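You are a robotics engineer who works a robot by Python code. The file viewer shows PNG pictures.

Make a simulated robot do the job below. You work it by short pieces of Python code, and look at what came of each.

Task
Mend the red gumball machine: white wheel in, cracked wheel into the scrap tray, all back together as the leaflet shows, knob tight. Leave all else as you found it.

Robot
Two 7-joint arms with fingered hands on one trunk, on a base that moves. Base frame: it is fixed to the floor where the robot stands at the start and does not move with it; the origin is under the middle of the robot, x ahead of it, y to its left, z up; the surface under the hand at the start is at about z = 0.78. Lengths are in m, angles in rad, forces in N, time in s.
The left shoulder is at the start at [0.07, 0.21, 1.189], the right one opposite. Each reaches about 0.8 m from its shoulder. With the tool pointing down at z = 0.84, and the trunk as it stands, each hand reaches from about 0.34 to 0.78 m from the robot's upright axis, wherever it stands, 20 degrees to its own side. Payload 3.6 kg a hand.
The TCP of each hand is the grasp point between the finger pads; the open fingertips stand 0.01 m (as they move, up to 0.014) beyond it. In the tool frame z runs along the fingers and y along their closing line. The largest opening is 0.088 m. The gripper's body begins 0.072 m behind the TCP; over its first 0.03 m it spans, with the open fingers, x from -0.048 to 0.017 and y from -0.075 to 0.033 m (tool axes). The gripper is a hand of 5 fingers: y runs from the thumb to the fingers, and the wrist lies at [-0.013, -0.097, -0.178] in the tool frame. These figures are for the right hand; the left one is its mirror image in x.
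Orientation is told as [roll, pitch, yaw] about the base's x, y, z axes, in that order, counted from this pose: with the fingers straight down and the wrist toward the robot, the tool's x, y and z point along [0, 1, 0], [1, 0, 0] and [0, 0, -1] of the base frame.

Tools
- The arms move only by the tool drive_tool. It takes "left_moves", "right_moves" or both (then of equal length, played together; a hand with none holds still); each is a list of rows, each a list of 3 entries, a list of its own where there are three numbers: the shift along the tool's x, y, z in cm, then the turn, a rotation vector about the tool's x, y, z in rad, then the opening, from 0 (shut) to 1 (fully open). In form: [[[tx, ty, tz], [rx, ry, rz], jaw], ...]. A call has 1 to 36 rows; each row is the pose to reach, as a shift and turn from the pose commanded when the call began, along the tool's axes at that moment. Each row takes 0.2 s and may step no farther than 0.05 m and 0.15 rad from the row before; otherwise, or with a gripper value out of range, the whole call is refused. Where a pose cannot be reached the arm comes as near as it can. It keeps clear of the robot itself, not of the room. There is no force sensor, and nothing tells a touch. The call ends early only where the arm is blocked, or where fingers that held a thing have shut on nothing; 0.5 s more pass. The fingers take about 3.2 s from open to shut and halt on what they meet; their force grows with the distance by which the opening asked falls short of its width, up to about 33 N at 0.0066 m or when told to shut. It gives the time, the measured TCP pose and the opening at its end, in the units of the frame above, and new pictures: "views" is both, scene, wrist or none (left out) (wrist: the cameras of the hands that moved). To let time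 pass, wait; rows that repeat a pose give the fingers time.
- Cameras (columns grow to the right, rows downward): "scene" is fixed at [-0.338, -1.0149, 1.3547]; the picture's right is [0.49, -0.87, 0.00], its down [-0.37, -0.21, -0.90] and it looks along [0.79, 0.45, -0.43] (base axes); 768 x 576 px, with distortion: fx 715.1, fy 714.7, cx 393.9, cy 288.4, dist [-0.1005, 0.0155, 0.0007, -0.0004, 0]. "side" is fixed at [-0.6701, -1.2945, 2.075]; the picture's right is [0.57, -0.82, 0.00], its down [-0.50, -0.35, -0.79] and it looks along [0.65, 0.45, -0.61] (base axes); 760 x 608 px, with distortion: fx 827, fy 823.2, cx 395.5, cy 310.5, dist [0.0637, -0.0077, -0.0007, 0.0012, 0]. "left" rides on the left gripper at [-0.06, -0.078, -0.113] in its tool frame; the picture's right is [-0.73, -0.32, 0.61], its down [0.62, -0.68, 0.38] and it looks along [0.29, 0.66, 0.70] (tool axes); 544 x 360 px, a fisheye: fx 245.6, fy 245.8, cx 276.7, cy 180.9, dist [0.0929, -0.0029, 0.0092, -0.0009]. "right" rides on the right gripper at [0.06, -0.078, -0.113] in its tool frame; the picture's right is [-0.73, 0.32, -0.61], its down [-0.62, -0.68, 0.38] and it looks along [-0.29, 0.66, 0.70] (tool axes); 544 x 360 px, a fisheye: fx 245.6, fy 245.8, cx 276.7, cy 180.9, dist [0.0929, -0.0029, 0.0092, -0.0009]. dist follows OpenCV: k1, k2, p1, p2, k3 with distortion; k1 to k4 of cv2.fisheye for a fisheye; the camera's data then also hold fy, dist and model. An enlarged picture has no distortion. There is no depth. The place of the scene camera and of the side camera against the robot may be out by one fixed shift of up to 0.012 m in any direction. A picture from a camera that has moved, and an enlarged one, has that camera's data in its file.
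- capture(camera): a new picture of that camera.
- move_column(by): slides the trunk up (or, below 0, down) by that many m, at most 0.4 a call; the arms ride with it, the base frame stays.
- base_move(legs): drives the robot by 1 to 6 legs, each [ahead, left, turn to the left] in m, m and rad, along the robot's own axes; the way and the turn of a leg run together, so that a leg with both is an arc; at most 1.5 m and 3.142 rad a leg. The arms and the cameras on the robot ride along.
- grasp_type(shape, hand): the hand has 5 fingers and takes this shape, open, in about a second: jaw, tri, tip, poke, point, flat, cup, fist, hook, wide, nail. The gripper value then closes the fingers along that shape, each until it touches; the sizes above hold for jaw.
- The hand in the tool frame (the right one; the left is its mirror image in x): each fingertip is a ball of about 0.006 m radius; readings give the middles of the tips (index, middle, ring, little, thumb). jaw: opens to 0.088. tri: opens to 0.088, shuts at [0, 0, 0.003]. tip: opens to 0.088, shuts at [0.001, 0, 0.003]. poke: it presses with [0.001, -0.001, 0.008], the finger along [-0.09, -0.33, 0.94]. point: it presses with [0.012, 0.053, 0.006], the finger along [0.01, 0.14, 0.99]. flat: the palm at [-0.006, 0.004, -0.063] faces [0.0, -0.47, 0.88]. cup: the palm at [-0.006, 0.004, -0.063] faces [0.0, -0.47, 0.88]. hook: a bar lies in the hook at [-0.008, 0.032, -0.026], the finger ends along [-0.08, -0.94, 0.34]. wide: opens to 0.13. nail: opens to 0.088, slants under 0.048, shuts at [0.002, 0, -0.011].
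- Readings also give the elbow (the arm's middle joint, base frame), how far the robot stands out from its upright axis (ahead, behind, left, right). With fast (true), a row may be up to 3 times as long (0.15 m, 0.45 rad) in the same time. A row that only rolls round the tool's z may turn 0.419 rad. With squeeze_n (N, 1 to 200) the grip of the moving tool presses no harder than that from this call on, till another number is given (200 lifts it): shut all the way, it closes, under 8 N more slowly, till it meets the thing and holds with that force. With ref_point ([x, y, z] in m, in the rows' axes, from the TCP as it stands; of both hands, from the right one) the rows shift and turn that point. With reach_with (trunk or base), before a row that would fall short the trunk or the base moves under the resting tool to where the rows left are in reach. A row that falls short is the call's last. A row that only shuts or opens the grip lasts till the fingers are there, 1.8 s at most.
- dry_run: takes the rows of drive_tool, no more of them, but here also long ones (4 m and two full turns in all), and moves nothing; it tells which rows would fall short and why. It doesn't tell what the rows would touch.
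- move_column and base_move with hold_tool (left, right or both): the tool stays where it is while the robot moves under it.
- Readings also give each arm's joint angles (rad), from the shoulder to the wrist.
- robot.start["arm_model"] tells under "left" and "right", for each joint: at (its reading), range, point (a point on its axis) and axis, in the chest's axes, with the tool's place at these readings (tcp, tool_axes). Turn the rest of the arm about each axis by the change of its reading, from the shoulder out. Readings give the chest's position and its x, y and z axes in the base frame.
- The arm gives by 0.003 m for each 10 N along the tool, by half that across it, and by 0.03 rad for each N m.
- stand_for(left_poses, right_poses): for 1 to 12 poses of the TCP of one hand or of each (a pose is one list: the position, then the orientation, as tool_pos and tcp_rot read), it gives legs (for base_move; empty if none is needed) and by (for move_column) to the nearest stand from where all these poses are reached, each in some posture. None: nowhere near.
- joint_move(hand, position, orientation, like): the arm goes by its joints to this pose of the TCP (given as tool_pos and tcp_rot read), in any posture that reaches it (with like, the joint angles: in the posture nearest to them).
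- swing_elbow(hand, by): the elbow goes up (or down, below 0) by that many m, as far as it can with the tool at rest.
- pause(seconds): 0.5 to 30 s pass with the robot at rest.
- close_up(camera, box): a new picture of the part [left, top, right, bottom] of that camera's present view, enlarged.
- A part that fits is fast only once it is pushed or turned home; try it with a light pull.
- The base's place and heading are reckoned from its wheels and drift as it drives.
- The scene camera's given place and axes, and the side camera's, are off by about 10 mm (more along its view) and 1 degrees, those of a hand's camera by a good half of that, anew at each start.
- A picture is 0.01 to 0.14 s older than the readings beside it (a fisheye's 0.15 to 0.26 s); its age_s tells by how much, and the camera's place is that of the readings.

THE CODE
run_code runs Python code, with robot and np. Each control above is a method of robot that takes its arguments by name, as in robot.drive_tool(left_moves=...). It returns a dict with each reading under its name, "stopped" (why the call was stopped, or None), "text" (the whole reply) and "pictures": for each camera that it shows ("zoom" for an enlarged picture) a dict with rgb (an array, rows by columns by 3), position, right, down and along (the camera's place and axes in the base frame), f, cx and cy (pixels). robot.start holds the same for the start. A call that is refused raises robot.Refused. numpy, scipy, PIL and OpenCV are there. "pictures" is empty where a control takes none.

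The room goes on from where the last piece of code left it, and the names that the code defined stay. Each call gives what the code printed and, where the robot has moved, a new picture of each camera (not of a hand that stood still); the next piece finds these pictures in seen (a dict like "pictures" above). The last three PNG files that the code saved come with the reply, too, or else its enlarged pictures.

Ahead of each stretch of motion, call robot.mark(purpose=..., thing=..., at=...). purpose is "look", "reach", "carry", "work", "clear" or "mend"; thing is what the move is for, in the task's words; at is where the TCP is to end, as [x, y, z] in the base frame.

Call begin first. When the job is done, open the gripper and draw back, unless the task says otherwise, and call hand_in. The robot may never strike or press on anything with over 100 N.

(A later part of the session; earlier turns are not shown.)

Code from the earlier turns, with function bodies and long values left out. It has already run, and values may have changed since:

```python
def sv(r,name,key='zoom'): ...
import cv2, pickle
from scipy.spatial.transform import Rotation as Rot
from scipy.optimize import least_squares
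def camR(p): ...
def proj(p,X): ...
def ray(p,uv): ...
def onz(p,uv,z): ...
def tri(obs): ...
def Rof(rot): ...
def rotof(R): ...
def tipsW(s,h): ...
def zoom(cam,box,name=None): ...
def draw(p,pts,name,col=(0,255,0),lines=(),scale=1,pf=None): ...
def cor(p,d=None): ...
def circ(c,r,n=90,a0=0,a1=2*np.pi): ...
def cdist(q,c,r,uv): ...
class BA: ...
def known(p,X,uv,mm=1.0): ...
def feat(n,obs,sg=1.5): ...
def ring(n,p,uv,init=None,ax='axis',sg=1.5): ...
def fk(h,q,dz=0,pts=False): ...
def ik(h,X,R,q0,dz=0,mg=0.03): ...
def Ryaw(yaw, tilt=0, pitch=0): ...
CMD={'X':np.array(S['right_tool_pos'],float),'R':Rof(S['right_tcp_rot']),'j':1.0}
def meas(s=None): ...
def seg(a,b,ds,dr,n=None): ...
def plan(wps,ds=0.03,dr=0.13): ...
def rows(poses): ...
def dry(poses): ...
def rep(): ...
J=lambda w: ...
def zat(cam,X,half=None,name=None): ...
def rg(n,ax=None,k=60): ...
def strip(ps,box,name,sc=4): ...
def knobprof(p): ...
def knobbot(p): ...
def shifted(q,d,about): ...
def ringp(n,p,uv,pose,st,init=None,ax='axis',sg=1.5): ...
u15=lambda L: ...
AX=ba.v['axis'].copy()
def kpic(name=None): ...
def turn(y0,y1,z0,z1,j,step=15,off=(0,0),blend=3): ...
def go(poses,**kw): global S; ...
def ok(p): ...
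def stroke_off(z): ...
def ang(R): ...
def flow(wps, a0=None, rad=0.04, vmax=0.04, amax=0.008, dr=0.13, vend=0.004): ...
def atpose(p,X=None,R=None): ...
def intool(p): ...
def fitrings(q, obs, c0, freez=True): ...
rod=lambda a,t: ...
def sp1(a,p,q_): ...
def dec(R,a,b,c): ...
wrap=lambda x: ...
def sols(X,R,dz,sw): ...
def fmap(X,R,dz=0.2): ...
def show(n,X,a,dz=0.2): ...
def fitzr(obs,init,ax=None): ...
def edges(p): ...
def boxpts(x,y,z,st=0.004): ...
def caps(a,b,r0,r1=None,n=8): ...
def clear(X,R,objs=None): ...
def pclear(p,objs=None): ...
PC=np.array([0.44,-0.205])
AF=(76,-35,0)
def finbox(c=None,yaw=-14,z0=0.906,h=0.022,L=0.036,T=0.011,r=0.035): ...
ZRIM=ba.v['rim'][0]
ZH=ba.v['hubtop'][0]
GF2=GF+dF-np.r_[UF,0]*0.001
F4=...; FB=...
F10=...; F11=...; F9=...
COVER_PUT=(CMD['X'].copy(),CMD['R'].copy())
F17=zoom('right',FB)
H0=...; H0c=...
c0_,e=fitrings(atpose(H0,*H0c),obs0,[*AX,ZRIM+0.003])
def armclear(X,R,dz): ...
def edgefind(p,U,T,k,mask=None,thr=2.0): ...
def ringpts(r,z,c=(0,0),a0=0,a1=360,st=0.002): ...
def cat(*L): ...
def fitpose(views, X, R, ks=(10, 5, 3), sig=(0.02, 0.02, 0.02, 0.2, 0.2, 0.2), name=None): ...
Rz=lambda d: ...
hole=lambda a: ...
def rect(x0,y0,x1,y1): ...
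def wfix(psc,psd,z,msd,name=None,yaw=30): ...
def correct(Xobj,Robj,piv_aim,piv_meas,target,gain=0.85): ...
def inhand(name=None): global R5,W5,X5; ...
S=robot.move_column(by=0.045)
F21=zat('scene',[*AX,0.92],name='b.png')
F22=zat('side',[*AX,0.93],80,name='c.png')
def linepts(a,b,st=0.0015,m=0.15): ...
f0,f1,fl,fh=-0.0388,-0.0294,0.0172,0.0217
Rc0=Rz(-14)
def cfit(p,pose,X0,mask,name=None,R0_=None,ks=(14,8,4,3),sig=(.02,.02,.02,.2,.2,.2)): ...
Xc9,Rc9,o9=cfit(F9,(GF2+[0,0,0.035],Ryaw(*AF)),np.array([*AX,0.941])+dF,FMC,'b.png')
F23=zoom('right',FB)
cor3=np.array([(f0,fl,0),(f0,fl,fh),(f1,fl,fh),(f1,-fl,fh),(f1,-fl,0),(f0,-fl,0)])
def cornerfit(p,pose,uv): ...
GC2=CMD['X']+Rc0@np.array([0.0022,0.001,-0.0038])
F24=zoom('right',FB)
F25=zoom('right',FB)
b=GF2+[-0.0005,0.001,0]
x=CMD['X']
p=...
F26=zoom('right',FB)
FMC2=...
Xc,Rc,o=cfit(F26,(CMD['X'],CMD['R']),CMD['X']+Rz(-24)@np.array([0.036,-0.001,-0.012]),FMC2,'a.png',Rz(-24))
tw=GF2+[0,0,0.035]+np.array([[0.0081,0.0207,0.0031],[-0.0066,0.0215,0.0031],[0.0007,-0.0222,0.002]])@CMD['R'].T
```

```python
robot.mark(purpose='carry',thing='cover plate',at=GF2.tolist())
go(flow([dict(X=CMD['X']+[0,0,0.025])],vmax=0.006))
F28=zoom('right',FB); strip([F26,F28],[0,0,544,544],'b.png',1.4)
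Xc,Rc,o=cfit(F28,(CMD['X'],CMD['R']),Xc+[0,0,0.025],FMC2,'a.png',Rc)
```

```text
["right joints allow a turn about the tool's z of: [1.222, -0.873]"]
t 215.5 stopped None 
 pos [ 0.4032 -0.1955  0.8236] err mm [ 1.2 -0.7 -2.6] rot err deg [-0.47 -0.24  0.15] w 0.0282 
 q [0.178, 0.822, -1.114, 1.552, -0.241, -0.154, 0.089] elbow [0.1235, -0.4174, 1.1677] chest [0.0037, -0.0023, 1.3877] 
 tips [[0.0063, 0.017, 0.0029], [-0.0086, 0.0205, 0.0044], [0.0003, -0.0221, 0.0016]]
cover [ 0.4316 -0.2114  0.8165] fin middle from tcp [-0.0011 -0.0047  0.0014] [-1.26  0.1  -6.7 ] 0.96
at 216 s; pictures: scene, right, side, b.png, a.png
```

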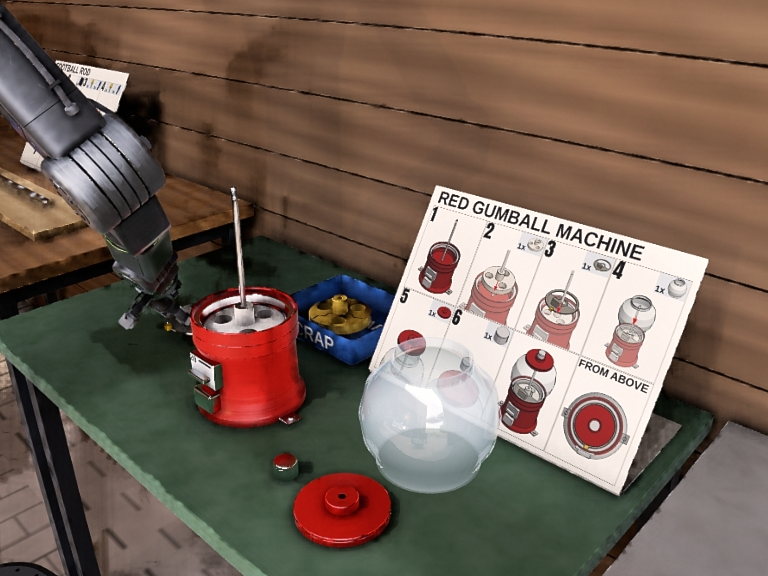

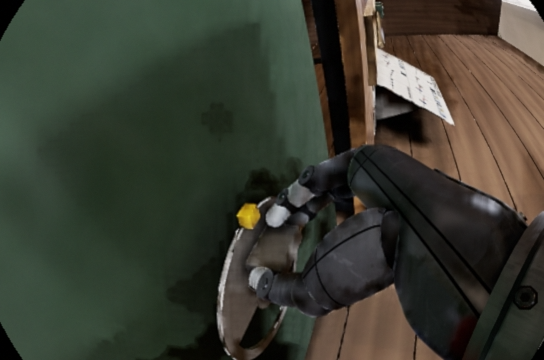

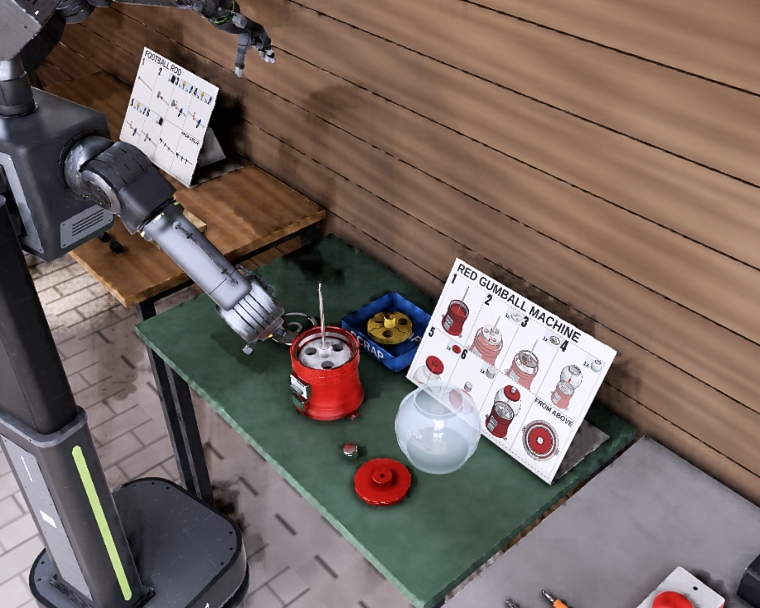

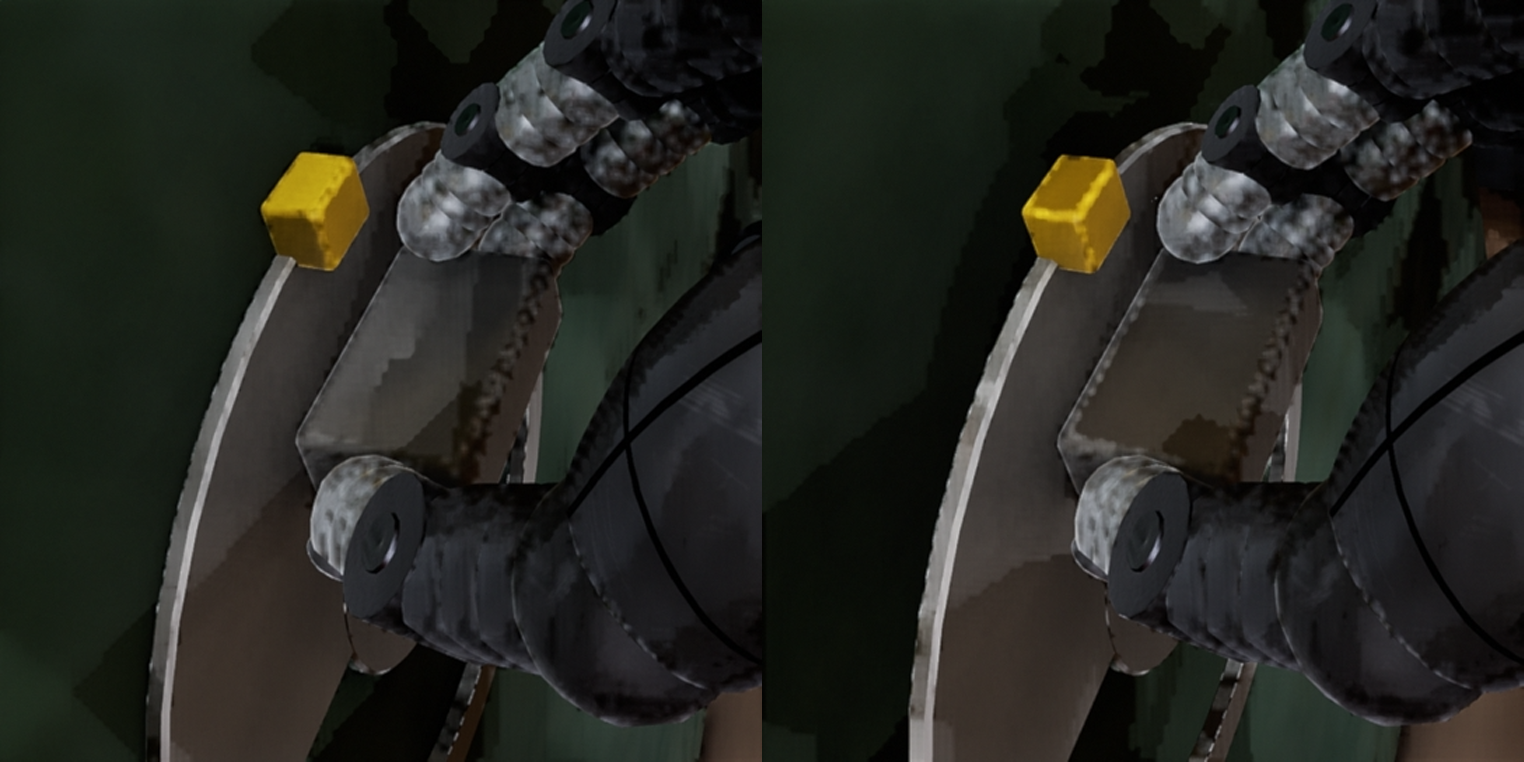

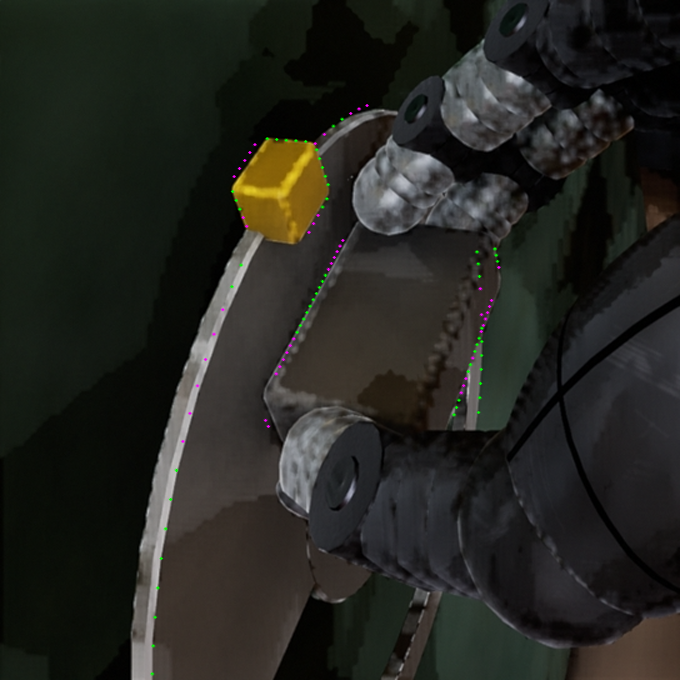

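```python
AF2=(84,-35,0); b=np.array([0.2945,-0.3972,0.9200]); x=CMD['X']
p=flow([dict(X=[x[0],x[1],b[2]+0.15],r=0.06),dict(X=b+[0.07,0.09,0.230],a=(80,-35,0),r=0.04),dict(X=b+[0,0,0.235],a=AF2,r=0.015),dict(X=b+[0,0,0.208],v=0.01)],vmax=0.026,amax=0.006)
print(len(p),pclear(p))
if ok(p+[(b+[0,0,0.1],Ryaw(*AF2),0),(b,Ryaw(*AF2),0)]):
    go(p)
    F29=zoom('right',FB); strip([F28,F29],[0,0,544,544],'a.png',1.4)
    F30=zat('scene',[*AX,1.11],name='b.png'); F31=zat('side',[*AX,1.11],name='c.png')
```

```text
24 {'rod': (0.0395, 'tips', 23), 'base': (0.0373, 'wrist', 0), 'globe': (0.2518, 'tips', 23)}
["right joints allow a turn about the tool's z of: [1.571, -1.92]"]
t 220.8 stopped None 
 pos [ 0.2924 -0.3964  1.1266] err mm [-2.1  0.8 -1.4] rot err deg [-0.43 -0.25 -0.35] w 0.0277 
 q [1.213, 2.136, -1.787, 2.244, 2.431, -0.569, -2.318] elbow [-0.0632, -0.4851, 1.4328] chest [0.0025, -0.0037, 1.3889] 
 tips [[0.0063, 0.017, 0.0029], [-0.0086, 0.0205, 0.0044], [0.0003, -0.0221, 0.0016]]
at 221 s; pictures: scene, right, side, a.png, b.png, c.png
```

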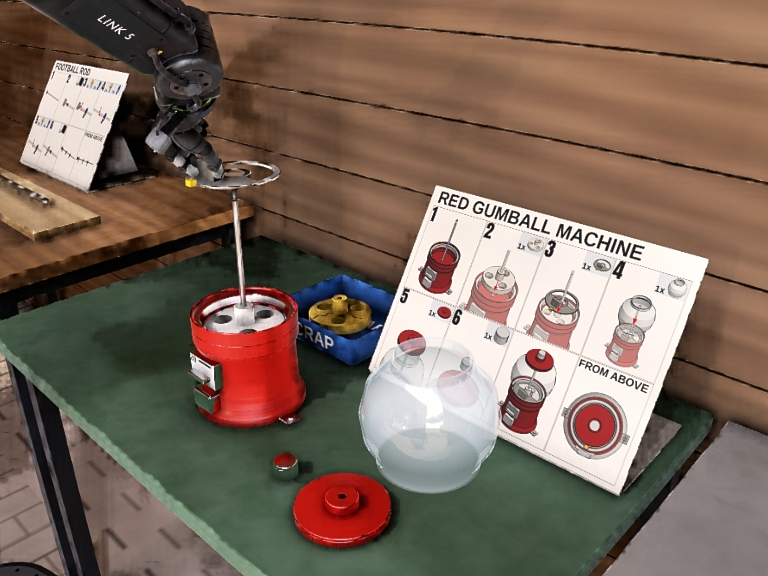

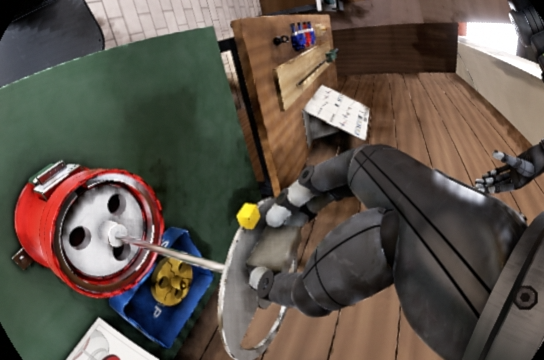

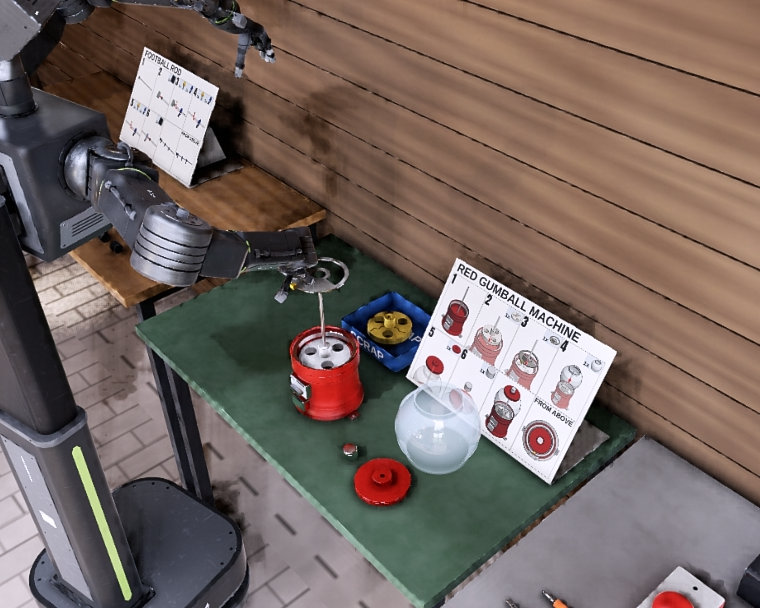

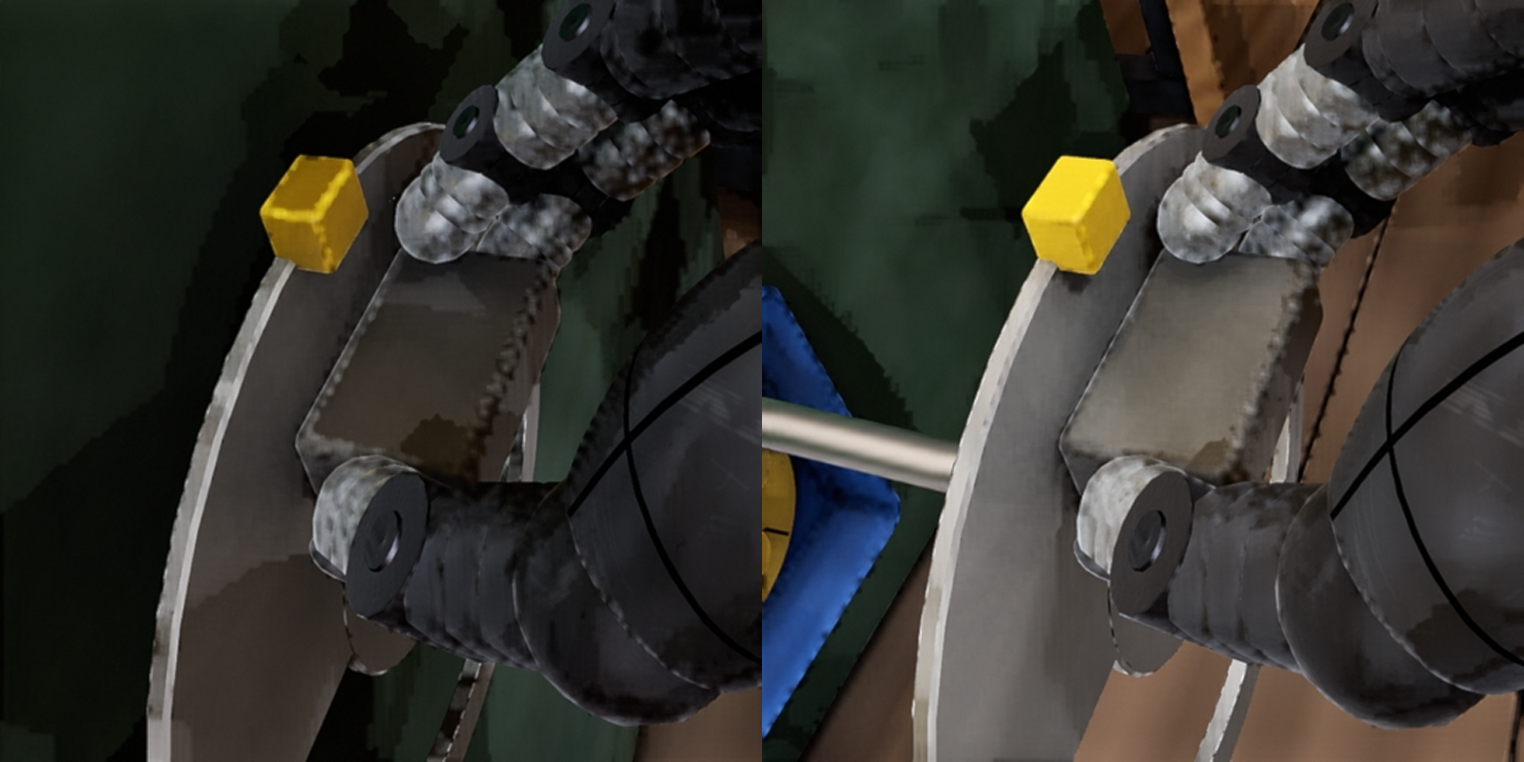

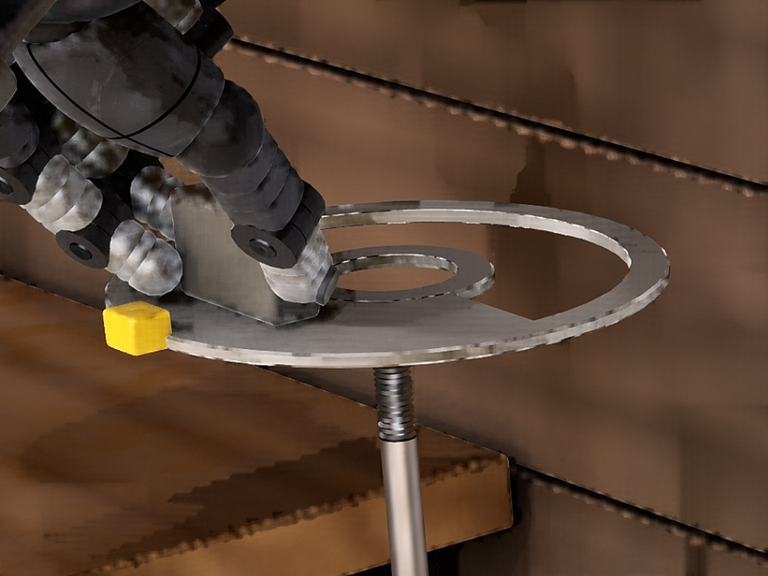

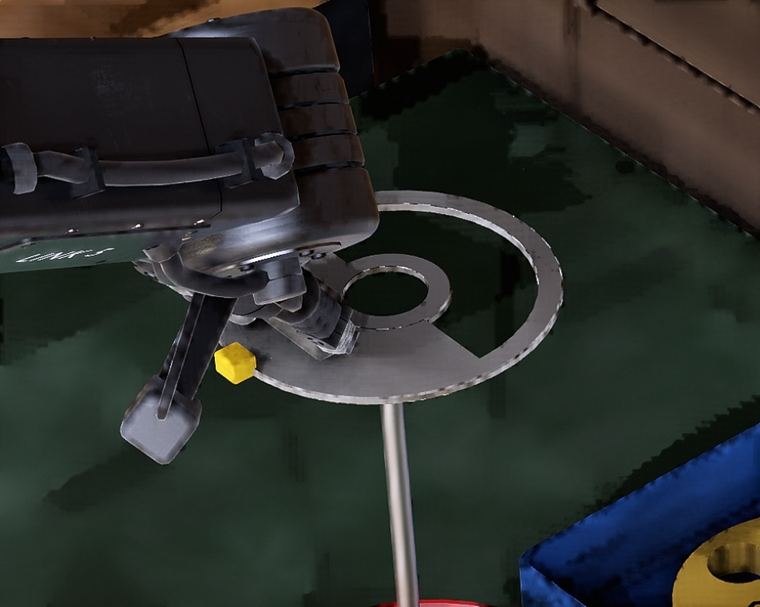

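```python
CF=cat(ringpts(0.0588,0,a0=56-85,a1=56+85,st=0.003),ringpts(0.0588,-0.0027,a0=236-85,a1=236+85,st=0.003),ringpts(0.0218,0,a0=56-80,a1=56+30),ringpts(0.0145,0,a0=236-70,a1=236+70),ringpts(0.051,0,a0=-85,a1=-40))
def keyc(p):
    hsv=cv2.cvtColor(np.asarray(p['rgb']).astype('uint8'),cv2.COLOR_RGB2HSV); m=((hsv[...,0]>18)&(hsv[...,0]<35)&(hsv[...,1]>150)&(hsv[...,2]>125)).astype('uint8'); m[:,400:]=0
    m=cv2.morphologyEx(m,cv2.MORPH_OPEN,np.ones((5,5),'uint8')); n,l,st,c=cv2.connectedComponentsWithStats(m); i=1+np.argmax(st[1:,4]); return c[i],st[i,4]
def cfix(psc,psd,X0,name=None,ks=(22,12,6,3,2)):
    u=proj(cor(psc),X0)[0]; v=proj(cor(psd),X0)[0]
    X,R,e=fitpose([(cor(psc),CF,[rect(0,0,u[0]-45,u[1]+45),rect(0,0,u[0]-205,576)],1),(cor(psd),CF,[rect(0,0,v[0]-20,v[1]+65),rect(0,0,v[0]-122,608)],1)],X0,Rc0,ks=ks,sig=(.02,.02,.02,.2,.2,.001),name=name)
    ks_=[]
    for p_ in (psc,psd):
        c,a=keyc(p_); o,d=ray(cor(p_),c); n=R[:,2]; K=o+d*((X+n*0.002-o)@n)/(d@n); ks_.append(K)
        print('  key',np.round((K-[*AX,0])*1000,1),'r',np.hypot(*(K-X)[:2]).round(4),'az',np.degrees(np.arctan2(*(K-X)[[1,0]])).round(1),a)
    print('centre mm',np.round((X-[*AX,0])*1000,1),'tilt',np.round(np.degrees(Rot.from_matrix(Rc0.T@R).as_rotvec()),2),e); return X,R,ks_
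cfix(F10,F11,np.array([AX[0]+0.003,AX[1]-0.003,0.938]),'a.png')
Xf,Rf,kk=cfix(F30,F31,np.array([*AX,1.115]),'b.png')
q=atpose(H0,*H0c); d0=c0_-[*AX,ZRIM]
for uv in [(186,597),(158,607),(197,650),(170,662)]:
    d=onz(q,u15(uv),0.915+d0[2])[:2]-AX-d0[:2]; print('slot corner',np.round(d*1000,1),np.hypot(*d).round(4),np.degrees(np.arctan2(d[1],d[0])).round(1))
```

```text
key [-83.4 -36.1 941.6] r 0.09 az -158.4 2825
  key [-60.2  11.3 942.1] r 0.0621 az 166.7 1037
centre mm [  0.2  -3.  940.2] tilt [ 0.56 -0.07  0.  ] 0.27
  key [ -59.3   14.2 1115.1] r 0.0636 az 167.6 2887
  key [ -57.6   15.1 1115.1] r 0.0621 az 166.5 1132
centre mm [   2.8    0.6 1113.7] tilt [-0.04 -0.49 -0.  ] 0.5
slot corner [-56.6  21. ] 0.0604 159.7
slot corner [-64.   23.8] 0.0683 159.6
slot corner [-60.6   7.3] 0.061 173.2
slot corner [-67.7   9.6] 0.0683 172.0
at 221 s; pictures: a.png, b.png
```

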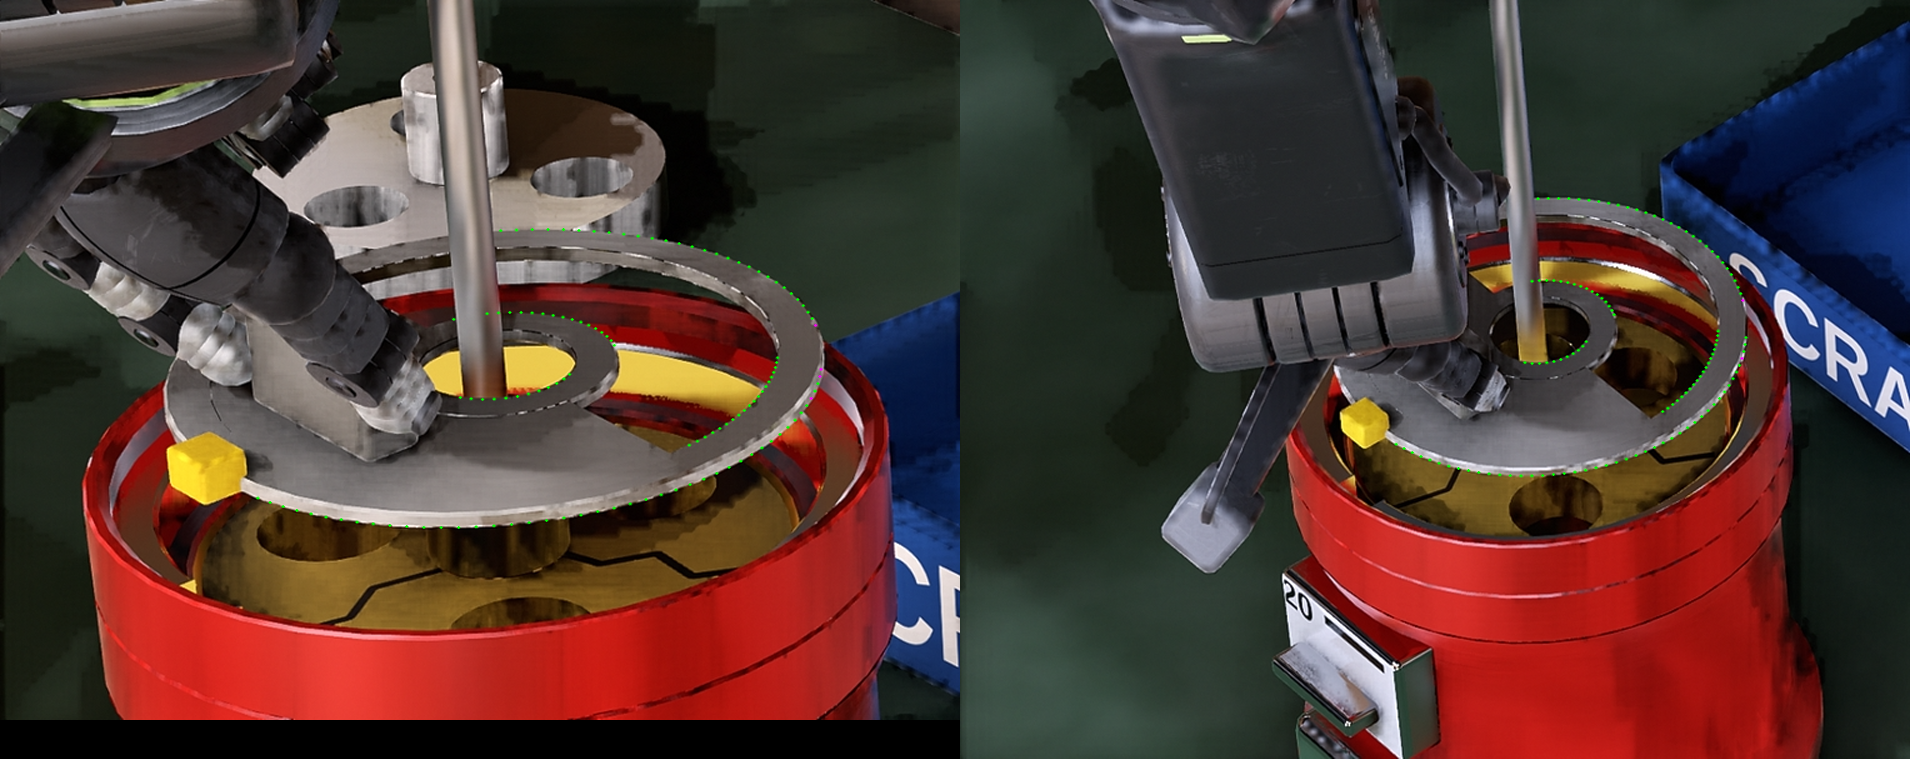

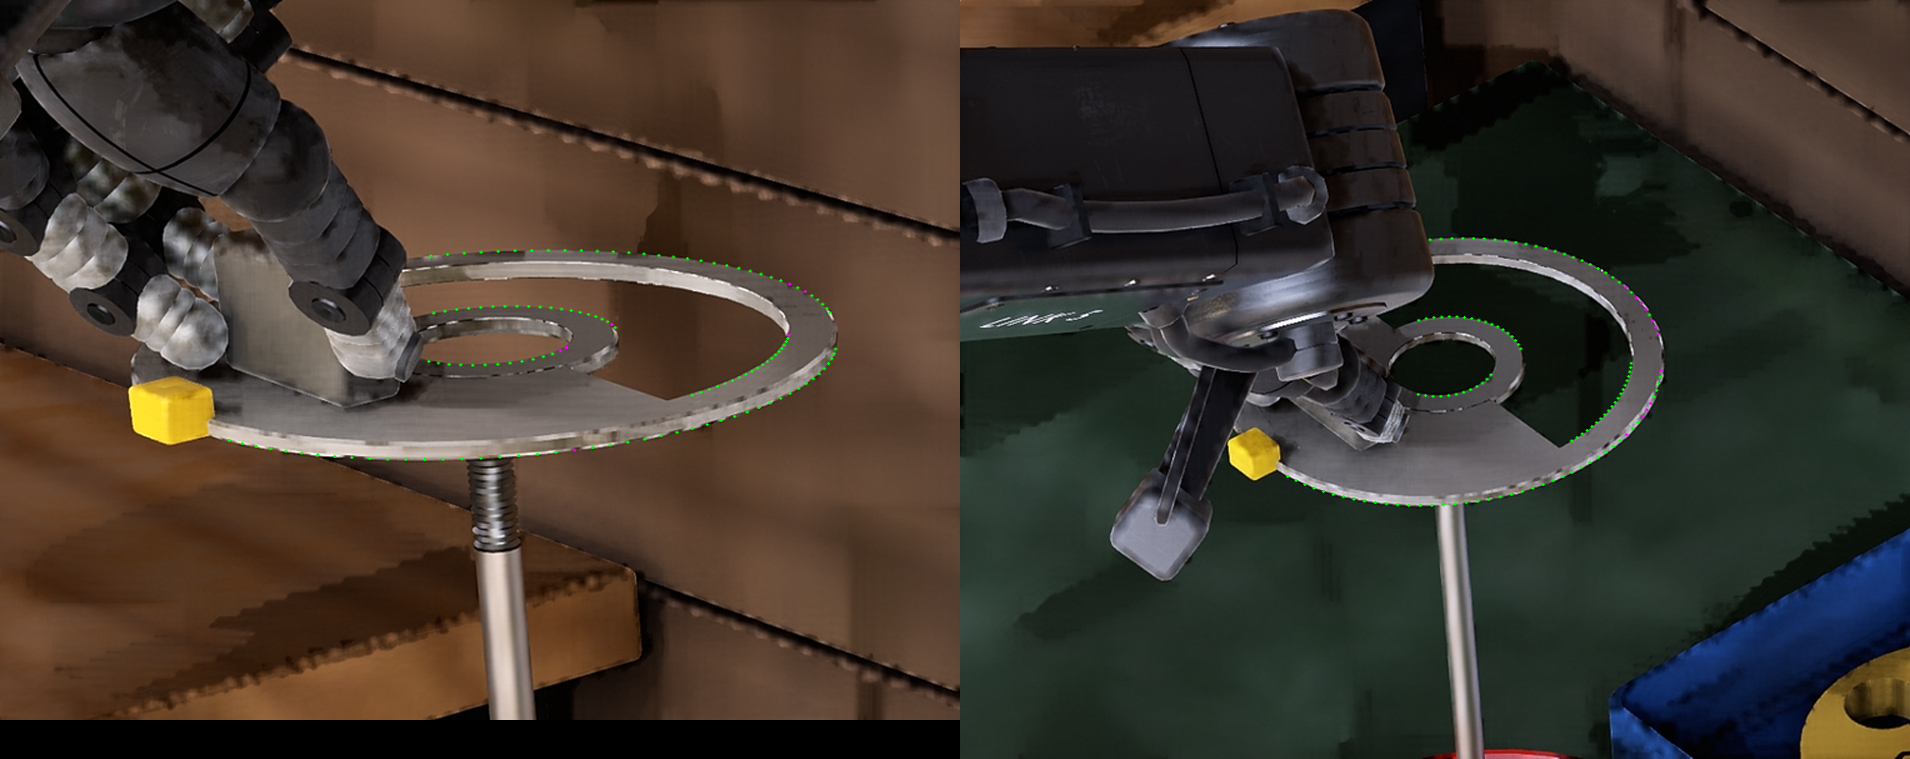

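```python
x=CMD['X']; d=np.array([-0.003,-0.001,0])
p=flow([dict(X=x+d+[0,0,-0.012],r=0.005),dict(X=x+d+[0,0,0.939-Xf[2]])],vmax=0.018,amax=0.004,vend=0.003)
print(pclear(p)); assert ok(p); go(p)
F32=zat('scene',[*AX,0.93]); F33=zat('side',[*AX,0.93])
Xf,Rf,kk=cfix(F32,F33,np.array([*AX,0.937]),'a.png')
HT=cat(ringpts(0.013,0,st=0.001))
def hubfit(psc,psd,name=None):
    u=proj(cor(psc),[*AX,ZH])[0]; v=proj(cor(psd),[*AX,ZH])[0]
    X,R,e=fitpose([(cor(psc),HT,[rect(u[0]-24,0,u[0]+20,u[1])],1),(cor(psd),HT,[rect(v[0]-14,0,v[0]+11,v[1])],1)],[*AX,ZH],np.eye(3),ks=(6,3,2),sig=(.02,.02,.0003,.001,.001,.001),name=name); print('hub',np.round((X-[*AX,0])*1000,1),e); return X
XHUB=hubfit(F21,F22,'b.png')
F34=zoom('right',FB,'c.png')
```

```text
{'rod': (0.0152, 'little', 6), 'base': (0.0169, 'tips', 13), 'globe': (0.1651, 'tips', 13)}
right hand would fall short: row 11, 12, 13, 14 (row 11: joint 3, 5, 7 at its end (1 is at the shoulder); short by 0.003 m and 0.0 rad; another posture of the arm reaches the last pose; with reach_with the robot looks for a place from which the rows are in reach)
right fingertips at the last pose, as now bent (base frame): [[0.288, -0.381, 0.945], [0.301, -0.378, 0.952], [0.276, -0.4, 1.008], [0.281, -0.401, 1.017], [0.289, -0.42, 0.95]]
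Traceback (most recent call last):
  File "code86", line 4, in <module>
    print(pclear(p)); assert ok(p); go(p)
                             ~~^^^
AssertionError
at 221 s; pictures: scene, side
```

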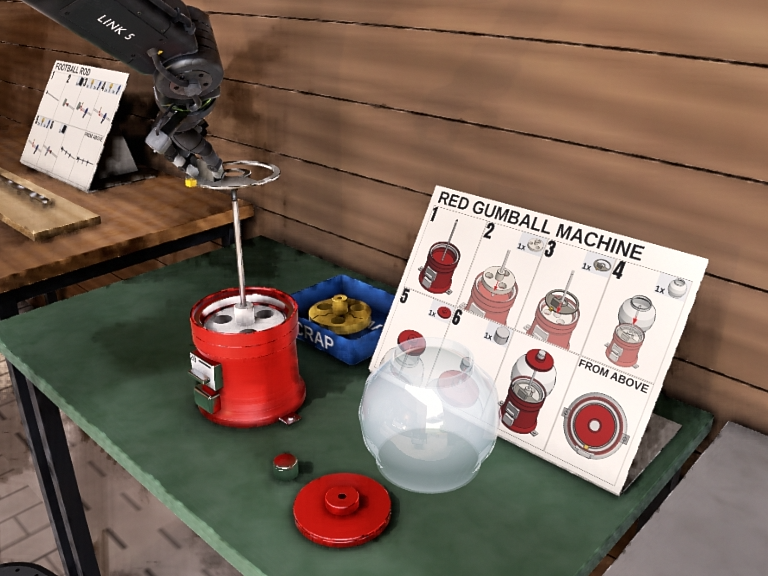

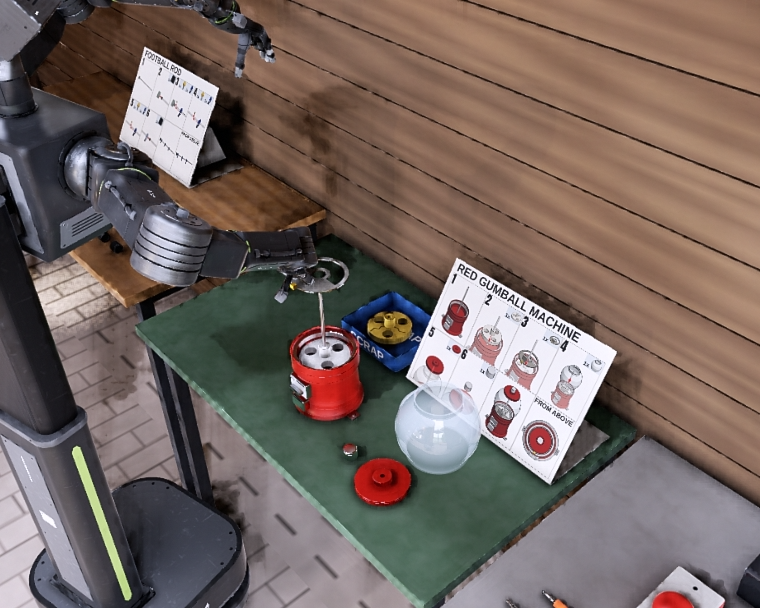

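```python
robot.mark(purpose='carry',thing='cover plate',at=[*(x+d)[:2],0.92])
p=flow([dict(X=x+d+[0,0,-0.008])],vmax=0.004)
assert ok(p+[(x+d+[0,0,-0.045],CMD['R'],0)]); go(p)
S=robot.move_column(by=-0.167); CMD['X']=CMD['X']+[0,0,-0.167]; rep()
F32=zat('scene',[*AX,0.93]); F33=zat('side',[*AX,0.93])
Xf,Rf,kk=cfix(F32,F33,np.array([*AX,0.938]),'a.png')
HT=cat(ringpts(0.013,0,st=0.001))
def hubfit(psc,psd,name=None):
    u=proj(cor(psc),[*AX,ZH])[0]; v=proj(cor(psd),[*AX,ZH])[0]
    X,R,e=fitpose([(cor(psc),HT,[rect(u[0]-24,0,u[0]+20,u[1])],1),(cor(psd),HT,[rect(v[0]-14,0,v[0]+11,v[1])],1)],[*AX,ZH],np.eye(3),ks=(6,3,2),sig=(.02,.02,.0003,.001,.001,.001),name=name); print('hub',np.round((X-[*AX,0])*1000,1),e); return X
XHUB=hubfit(F21,F22,'b.png')
F34=zoom('right',FB,'c.png')
```

```text
["right joints allow a turn about the tool's z of: [1.396, -1.92]"]
t 221.8 stopped None 
 pos [ 0.2899 -0.3969  1.1184] err mm [-1.6  1.3 -1.6] rot err deg [-0.43 -0.25 -0.35] w 0.0276 
 q [1.227, 2.128, -1.824, 2.231, 2.435, -0.56, -2.344] elbow [-0.0592, -0.4851, 1.4285] chest [0.0024, -0.0036, 1.3889] 
 tips [[0.0063, 0.017, 0.0029], [-0.0071, 0.0208, 0.004], [0.0003, -0.0221, 0.0016]]
t 224.4 stopped None 
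 pos [ 0.2903 -0.3965  0.9531] err mm [-1.2  1.7  0.1] rot err deg [-0.42 -0.14 -0.35] w 0.0276 
 q [1.215, 2.124, -1.817, 2.232, 2.442, -0.555, -2.349] elbow [-0.0608, -0.4877, 1.2628] chest [0.0026, -0.0026, 1.2209] 
 tips [[0.0063, 0.017, 0.0029], [-0.0071, 0.0208, 0.004], [0.0003, -0.0221, 0.0016]]
  key [-51.4  22.8 934.3] r 0.0611 az 162.4 2609
  key [-56.1  15.4 934.7] r 0.0638 az 170.0 523
centre mm [  6.8   4.4 932.7] tilt [-3.19 -0.19 -0.  ] 0.7
hub [  0.    0.3 927.1] 0.39
at 224 s; pictures: scene, right, left, side, a.png, b.png, c.png
```

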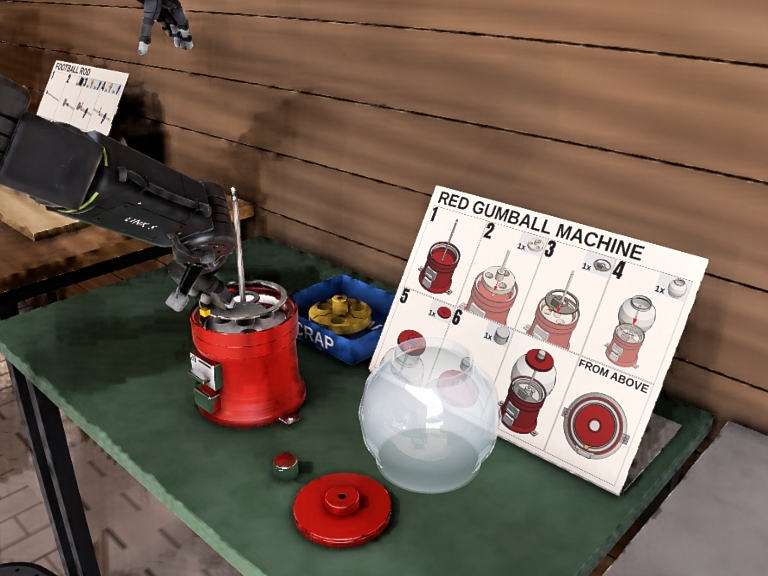

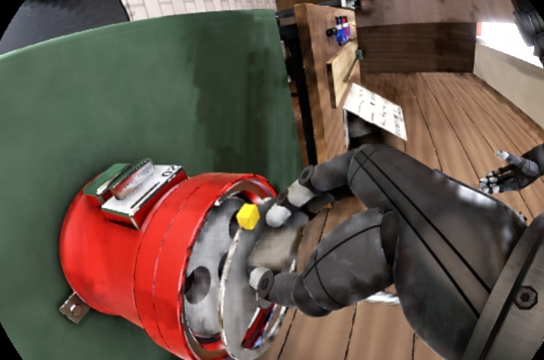

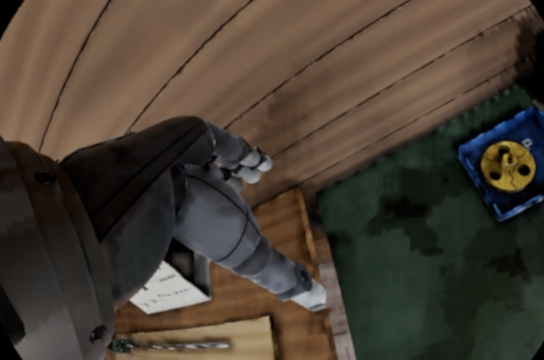

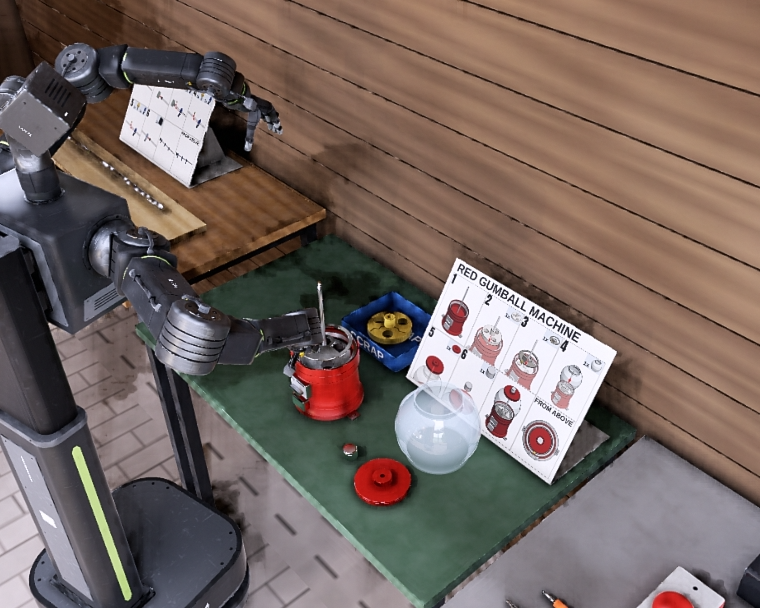

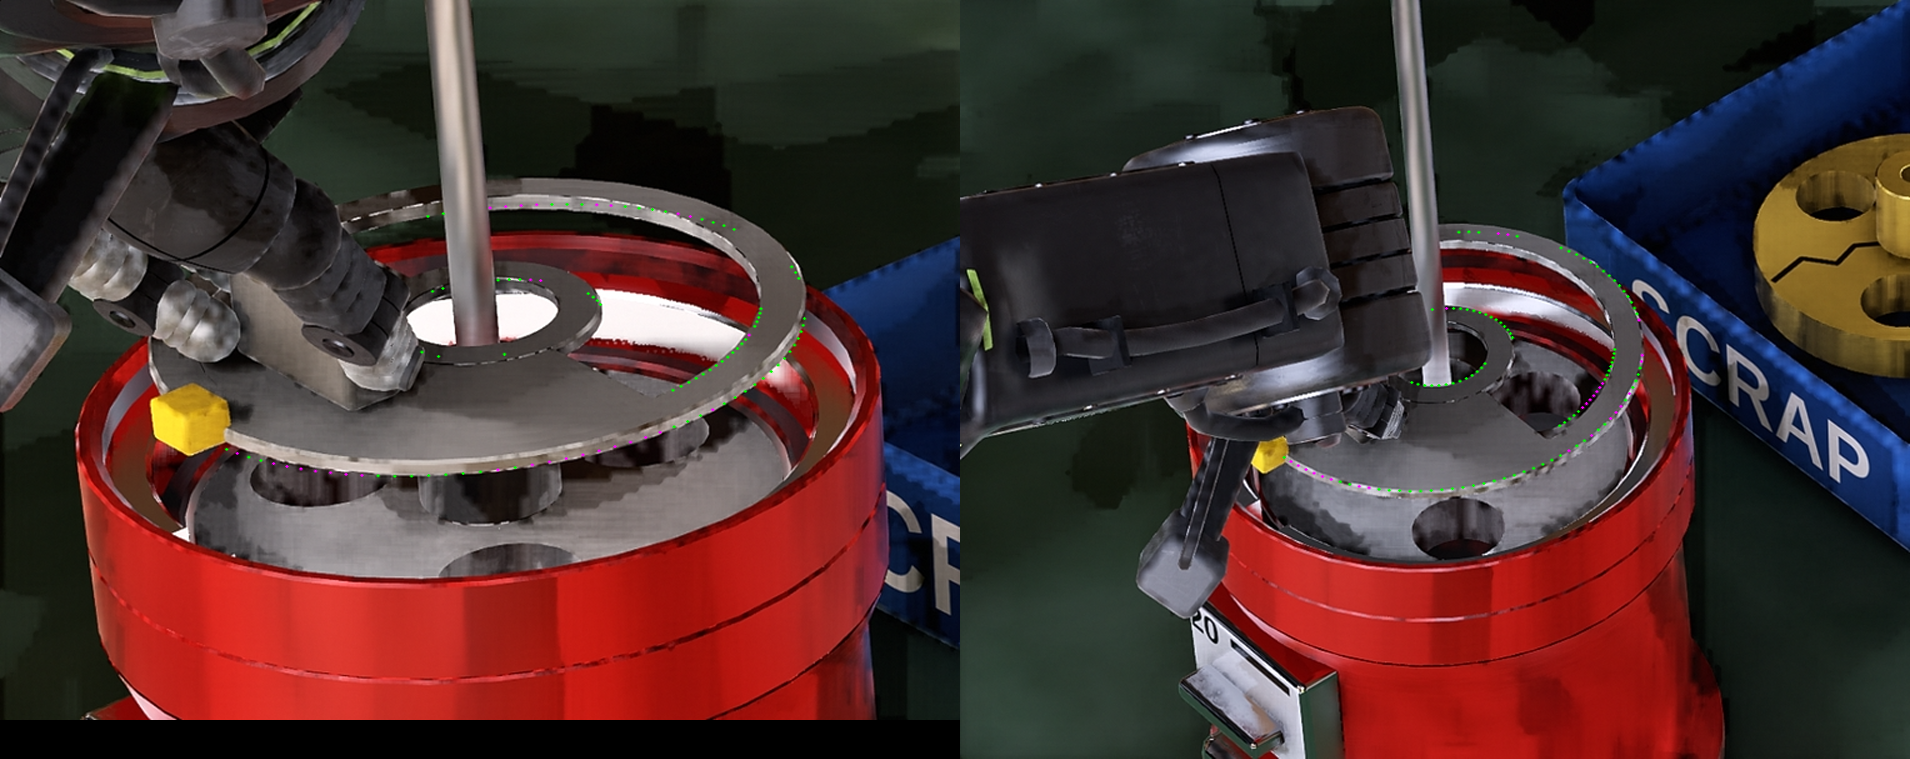

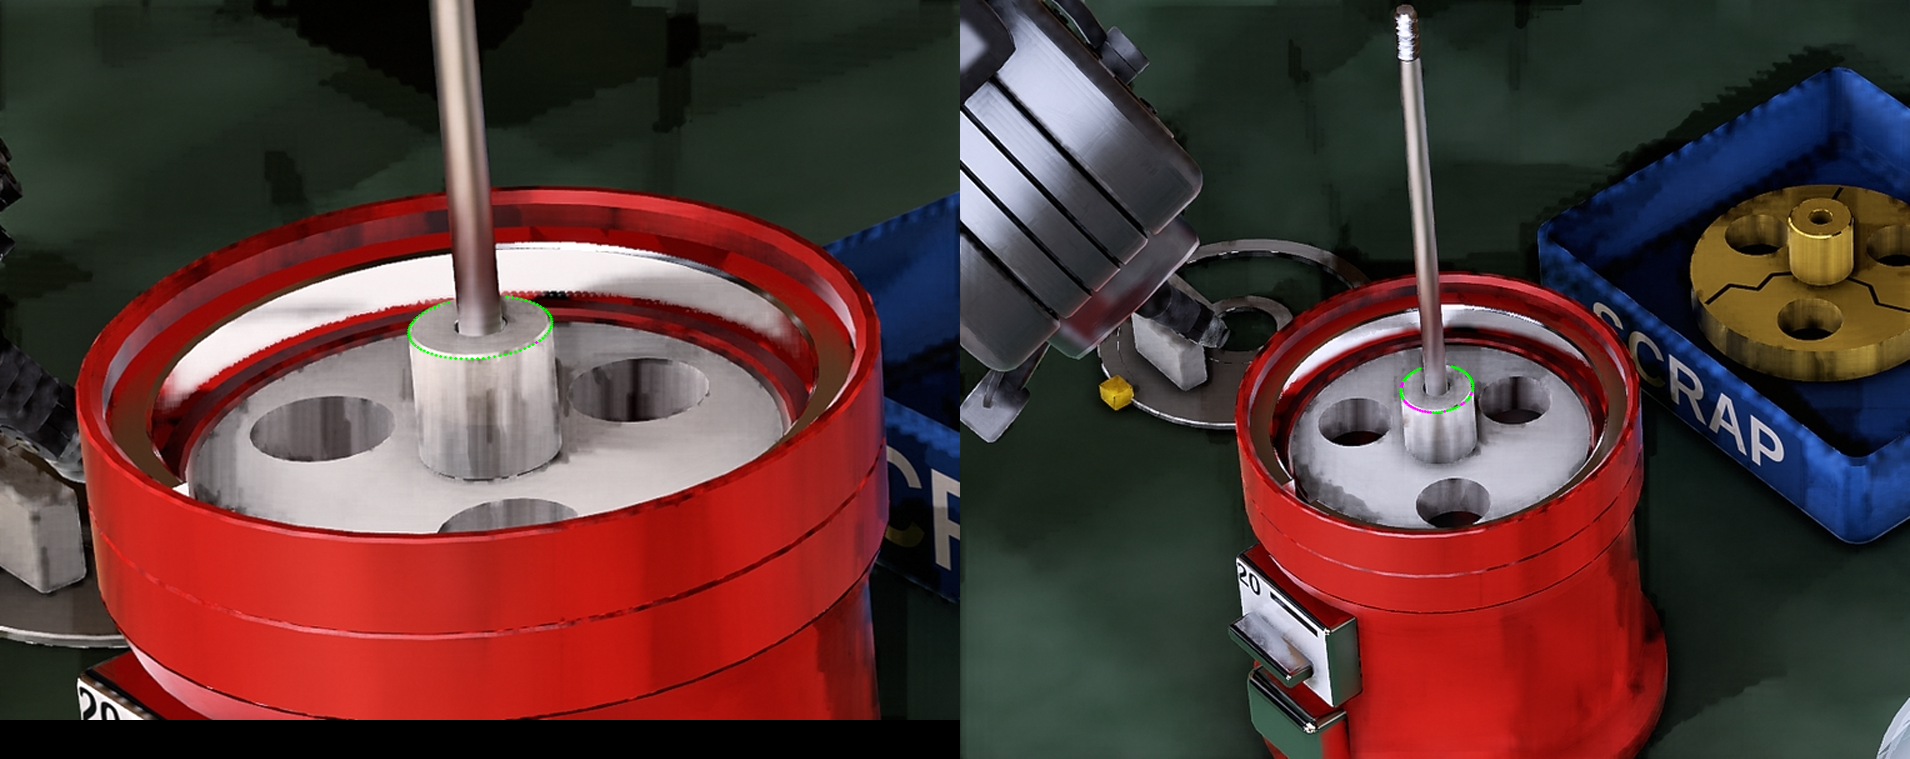

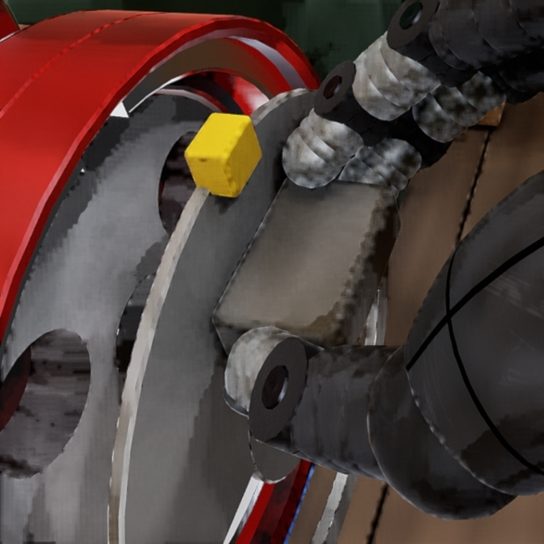

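```python
for z in (0.939,0.940,0.941):
    Xf,Rf,kk=cfix(F32,F33,np.array([AX[0]+0.0005,AX[1],z]),'a.png' if z==0.940 else None,ks=(7,4,3,2))
```

```text
key [-60.2  13.9 940.4] r 0.0627 az 167.0 2609
  key [-60.8  10.9 940.4] r 0.0627 az 169.8 523
centre mm [  0.9  -0.2 939.1] tilt [-0.07 -0.69  0.  ] 0.32
  key [-60.2  13.9 940.4] r 0.0627 az 167.0 2609
  key [-60.8  10.9 940.4] r 0.0627 az 169.8 523
centre mm [  0.9  -0.2 939.1] tilt [-0.08 -0.69  0.  ] 0.33
  key [-64.6   9.4 943.5] r 0.0665 az 171.3 2609
  key [-63.3   8.5 943.5] r 0.0651 az 172.0 523
centre mm [  1.1  -0.6 940.4] tilt [-0.04  0.93 -0.  ] 0.65
at 224 s; pictures: a.png
```

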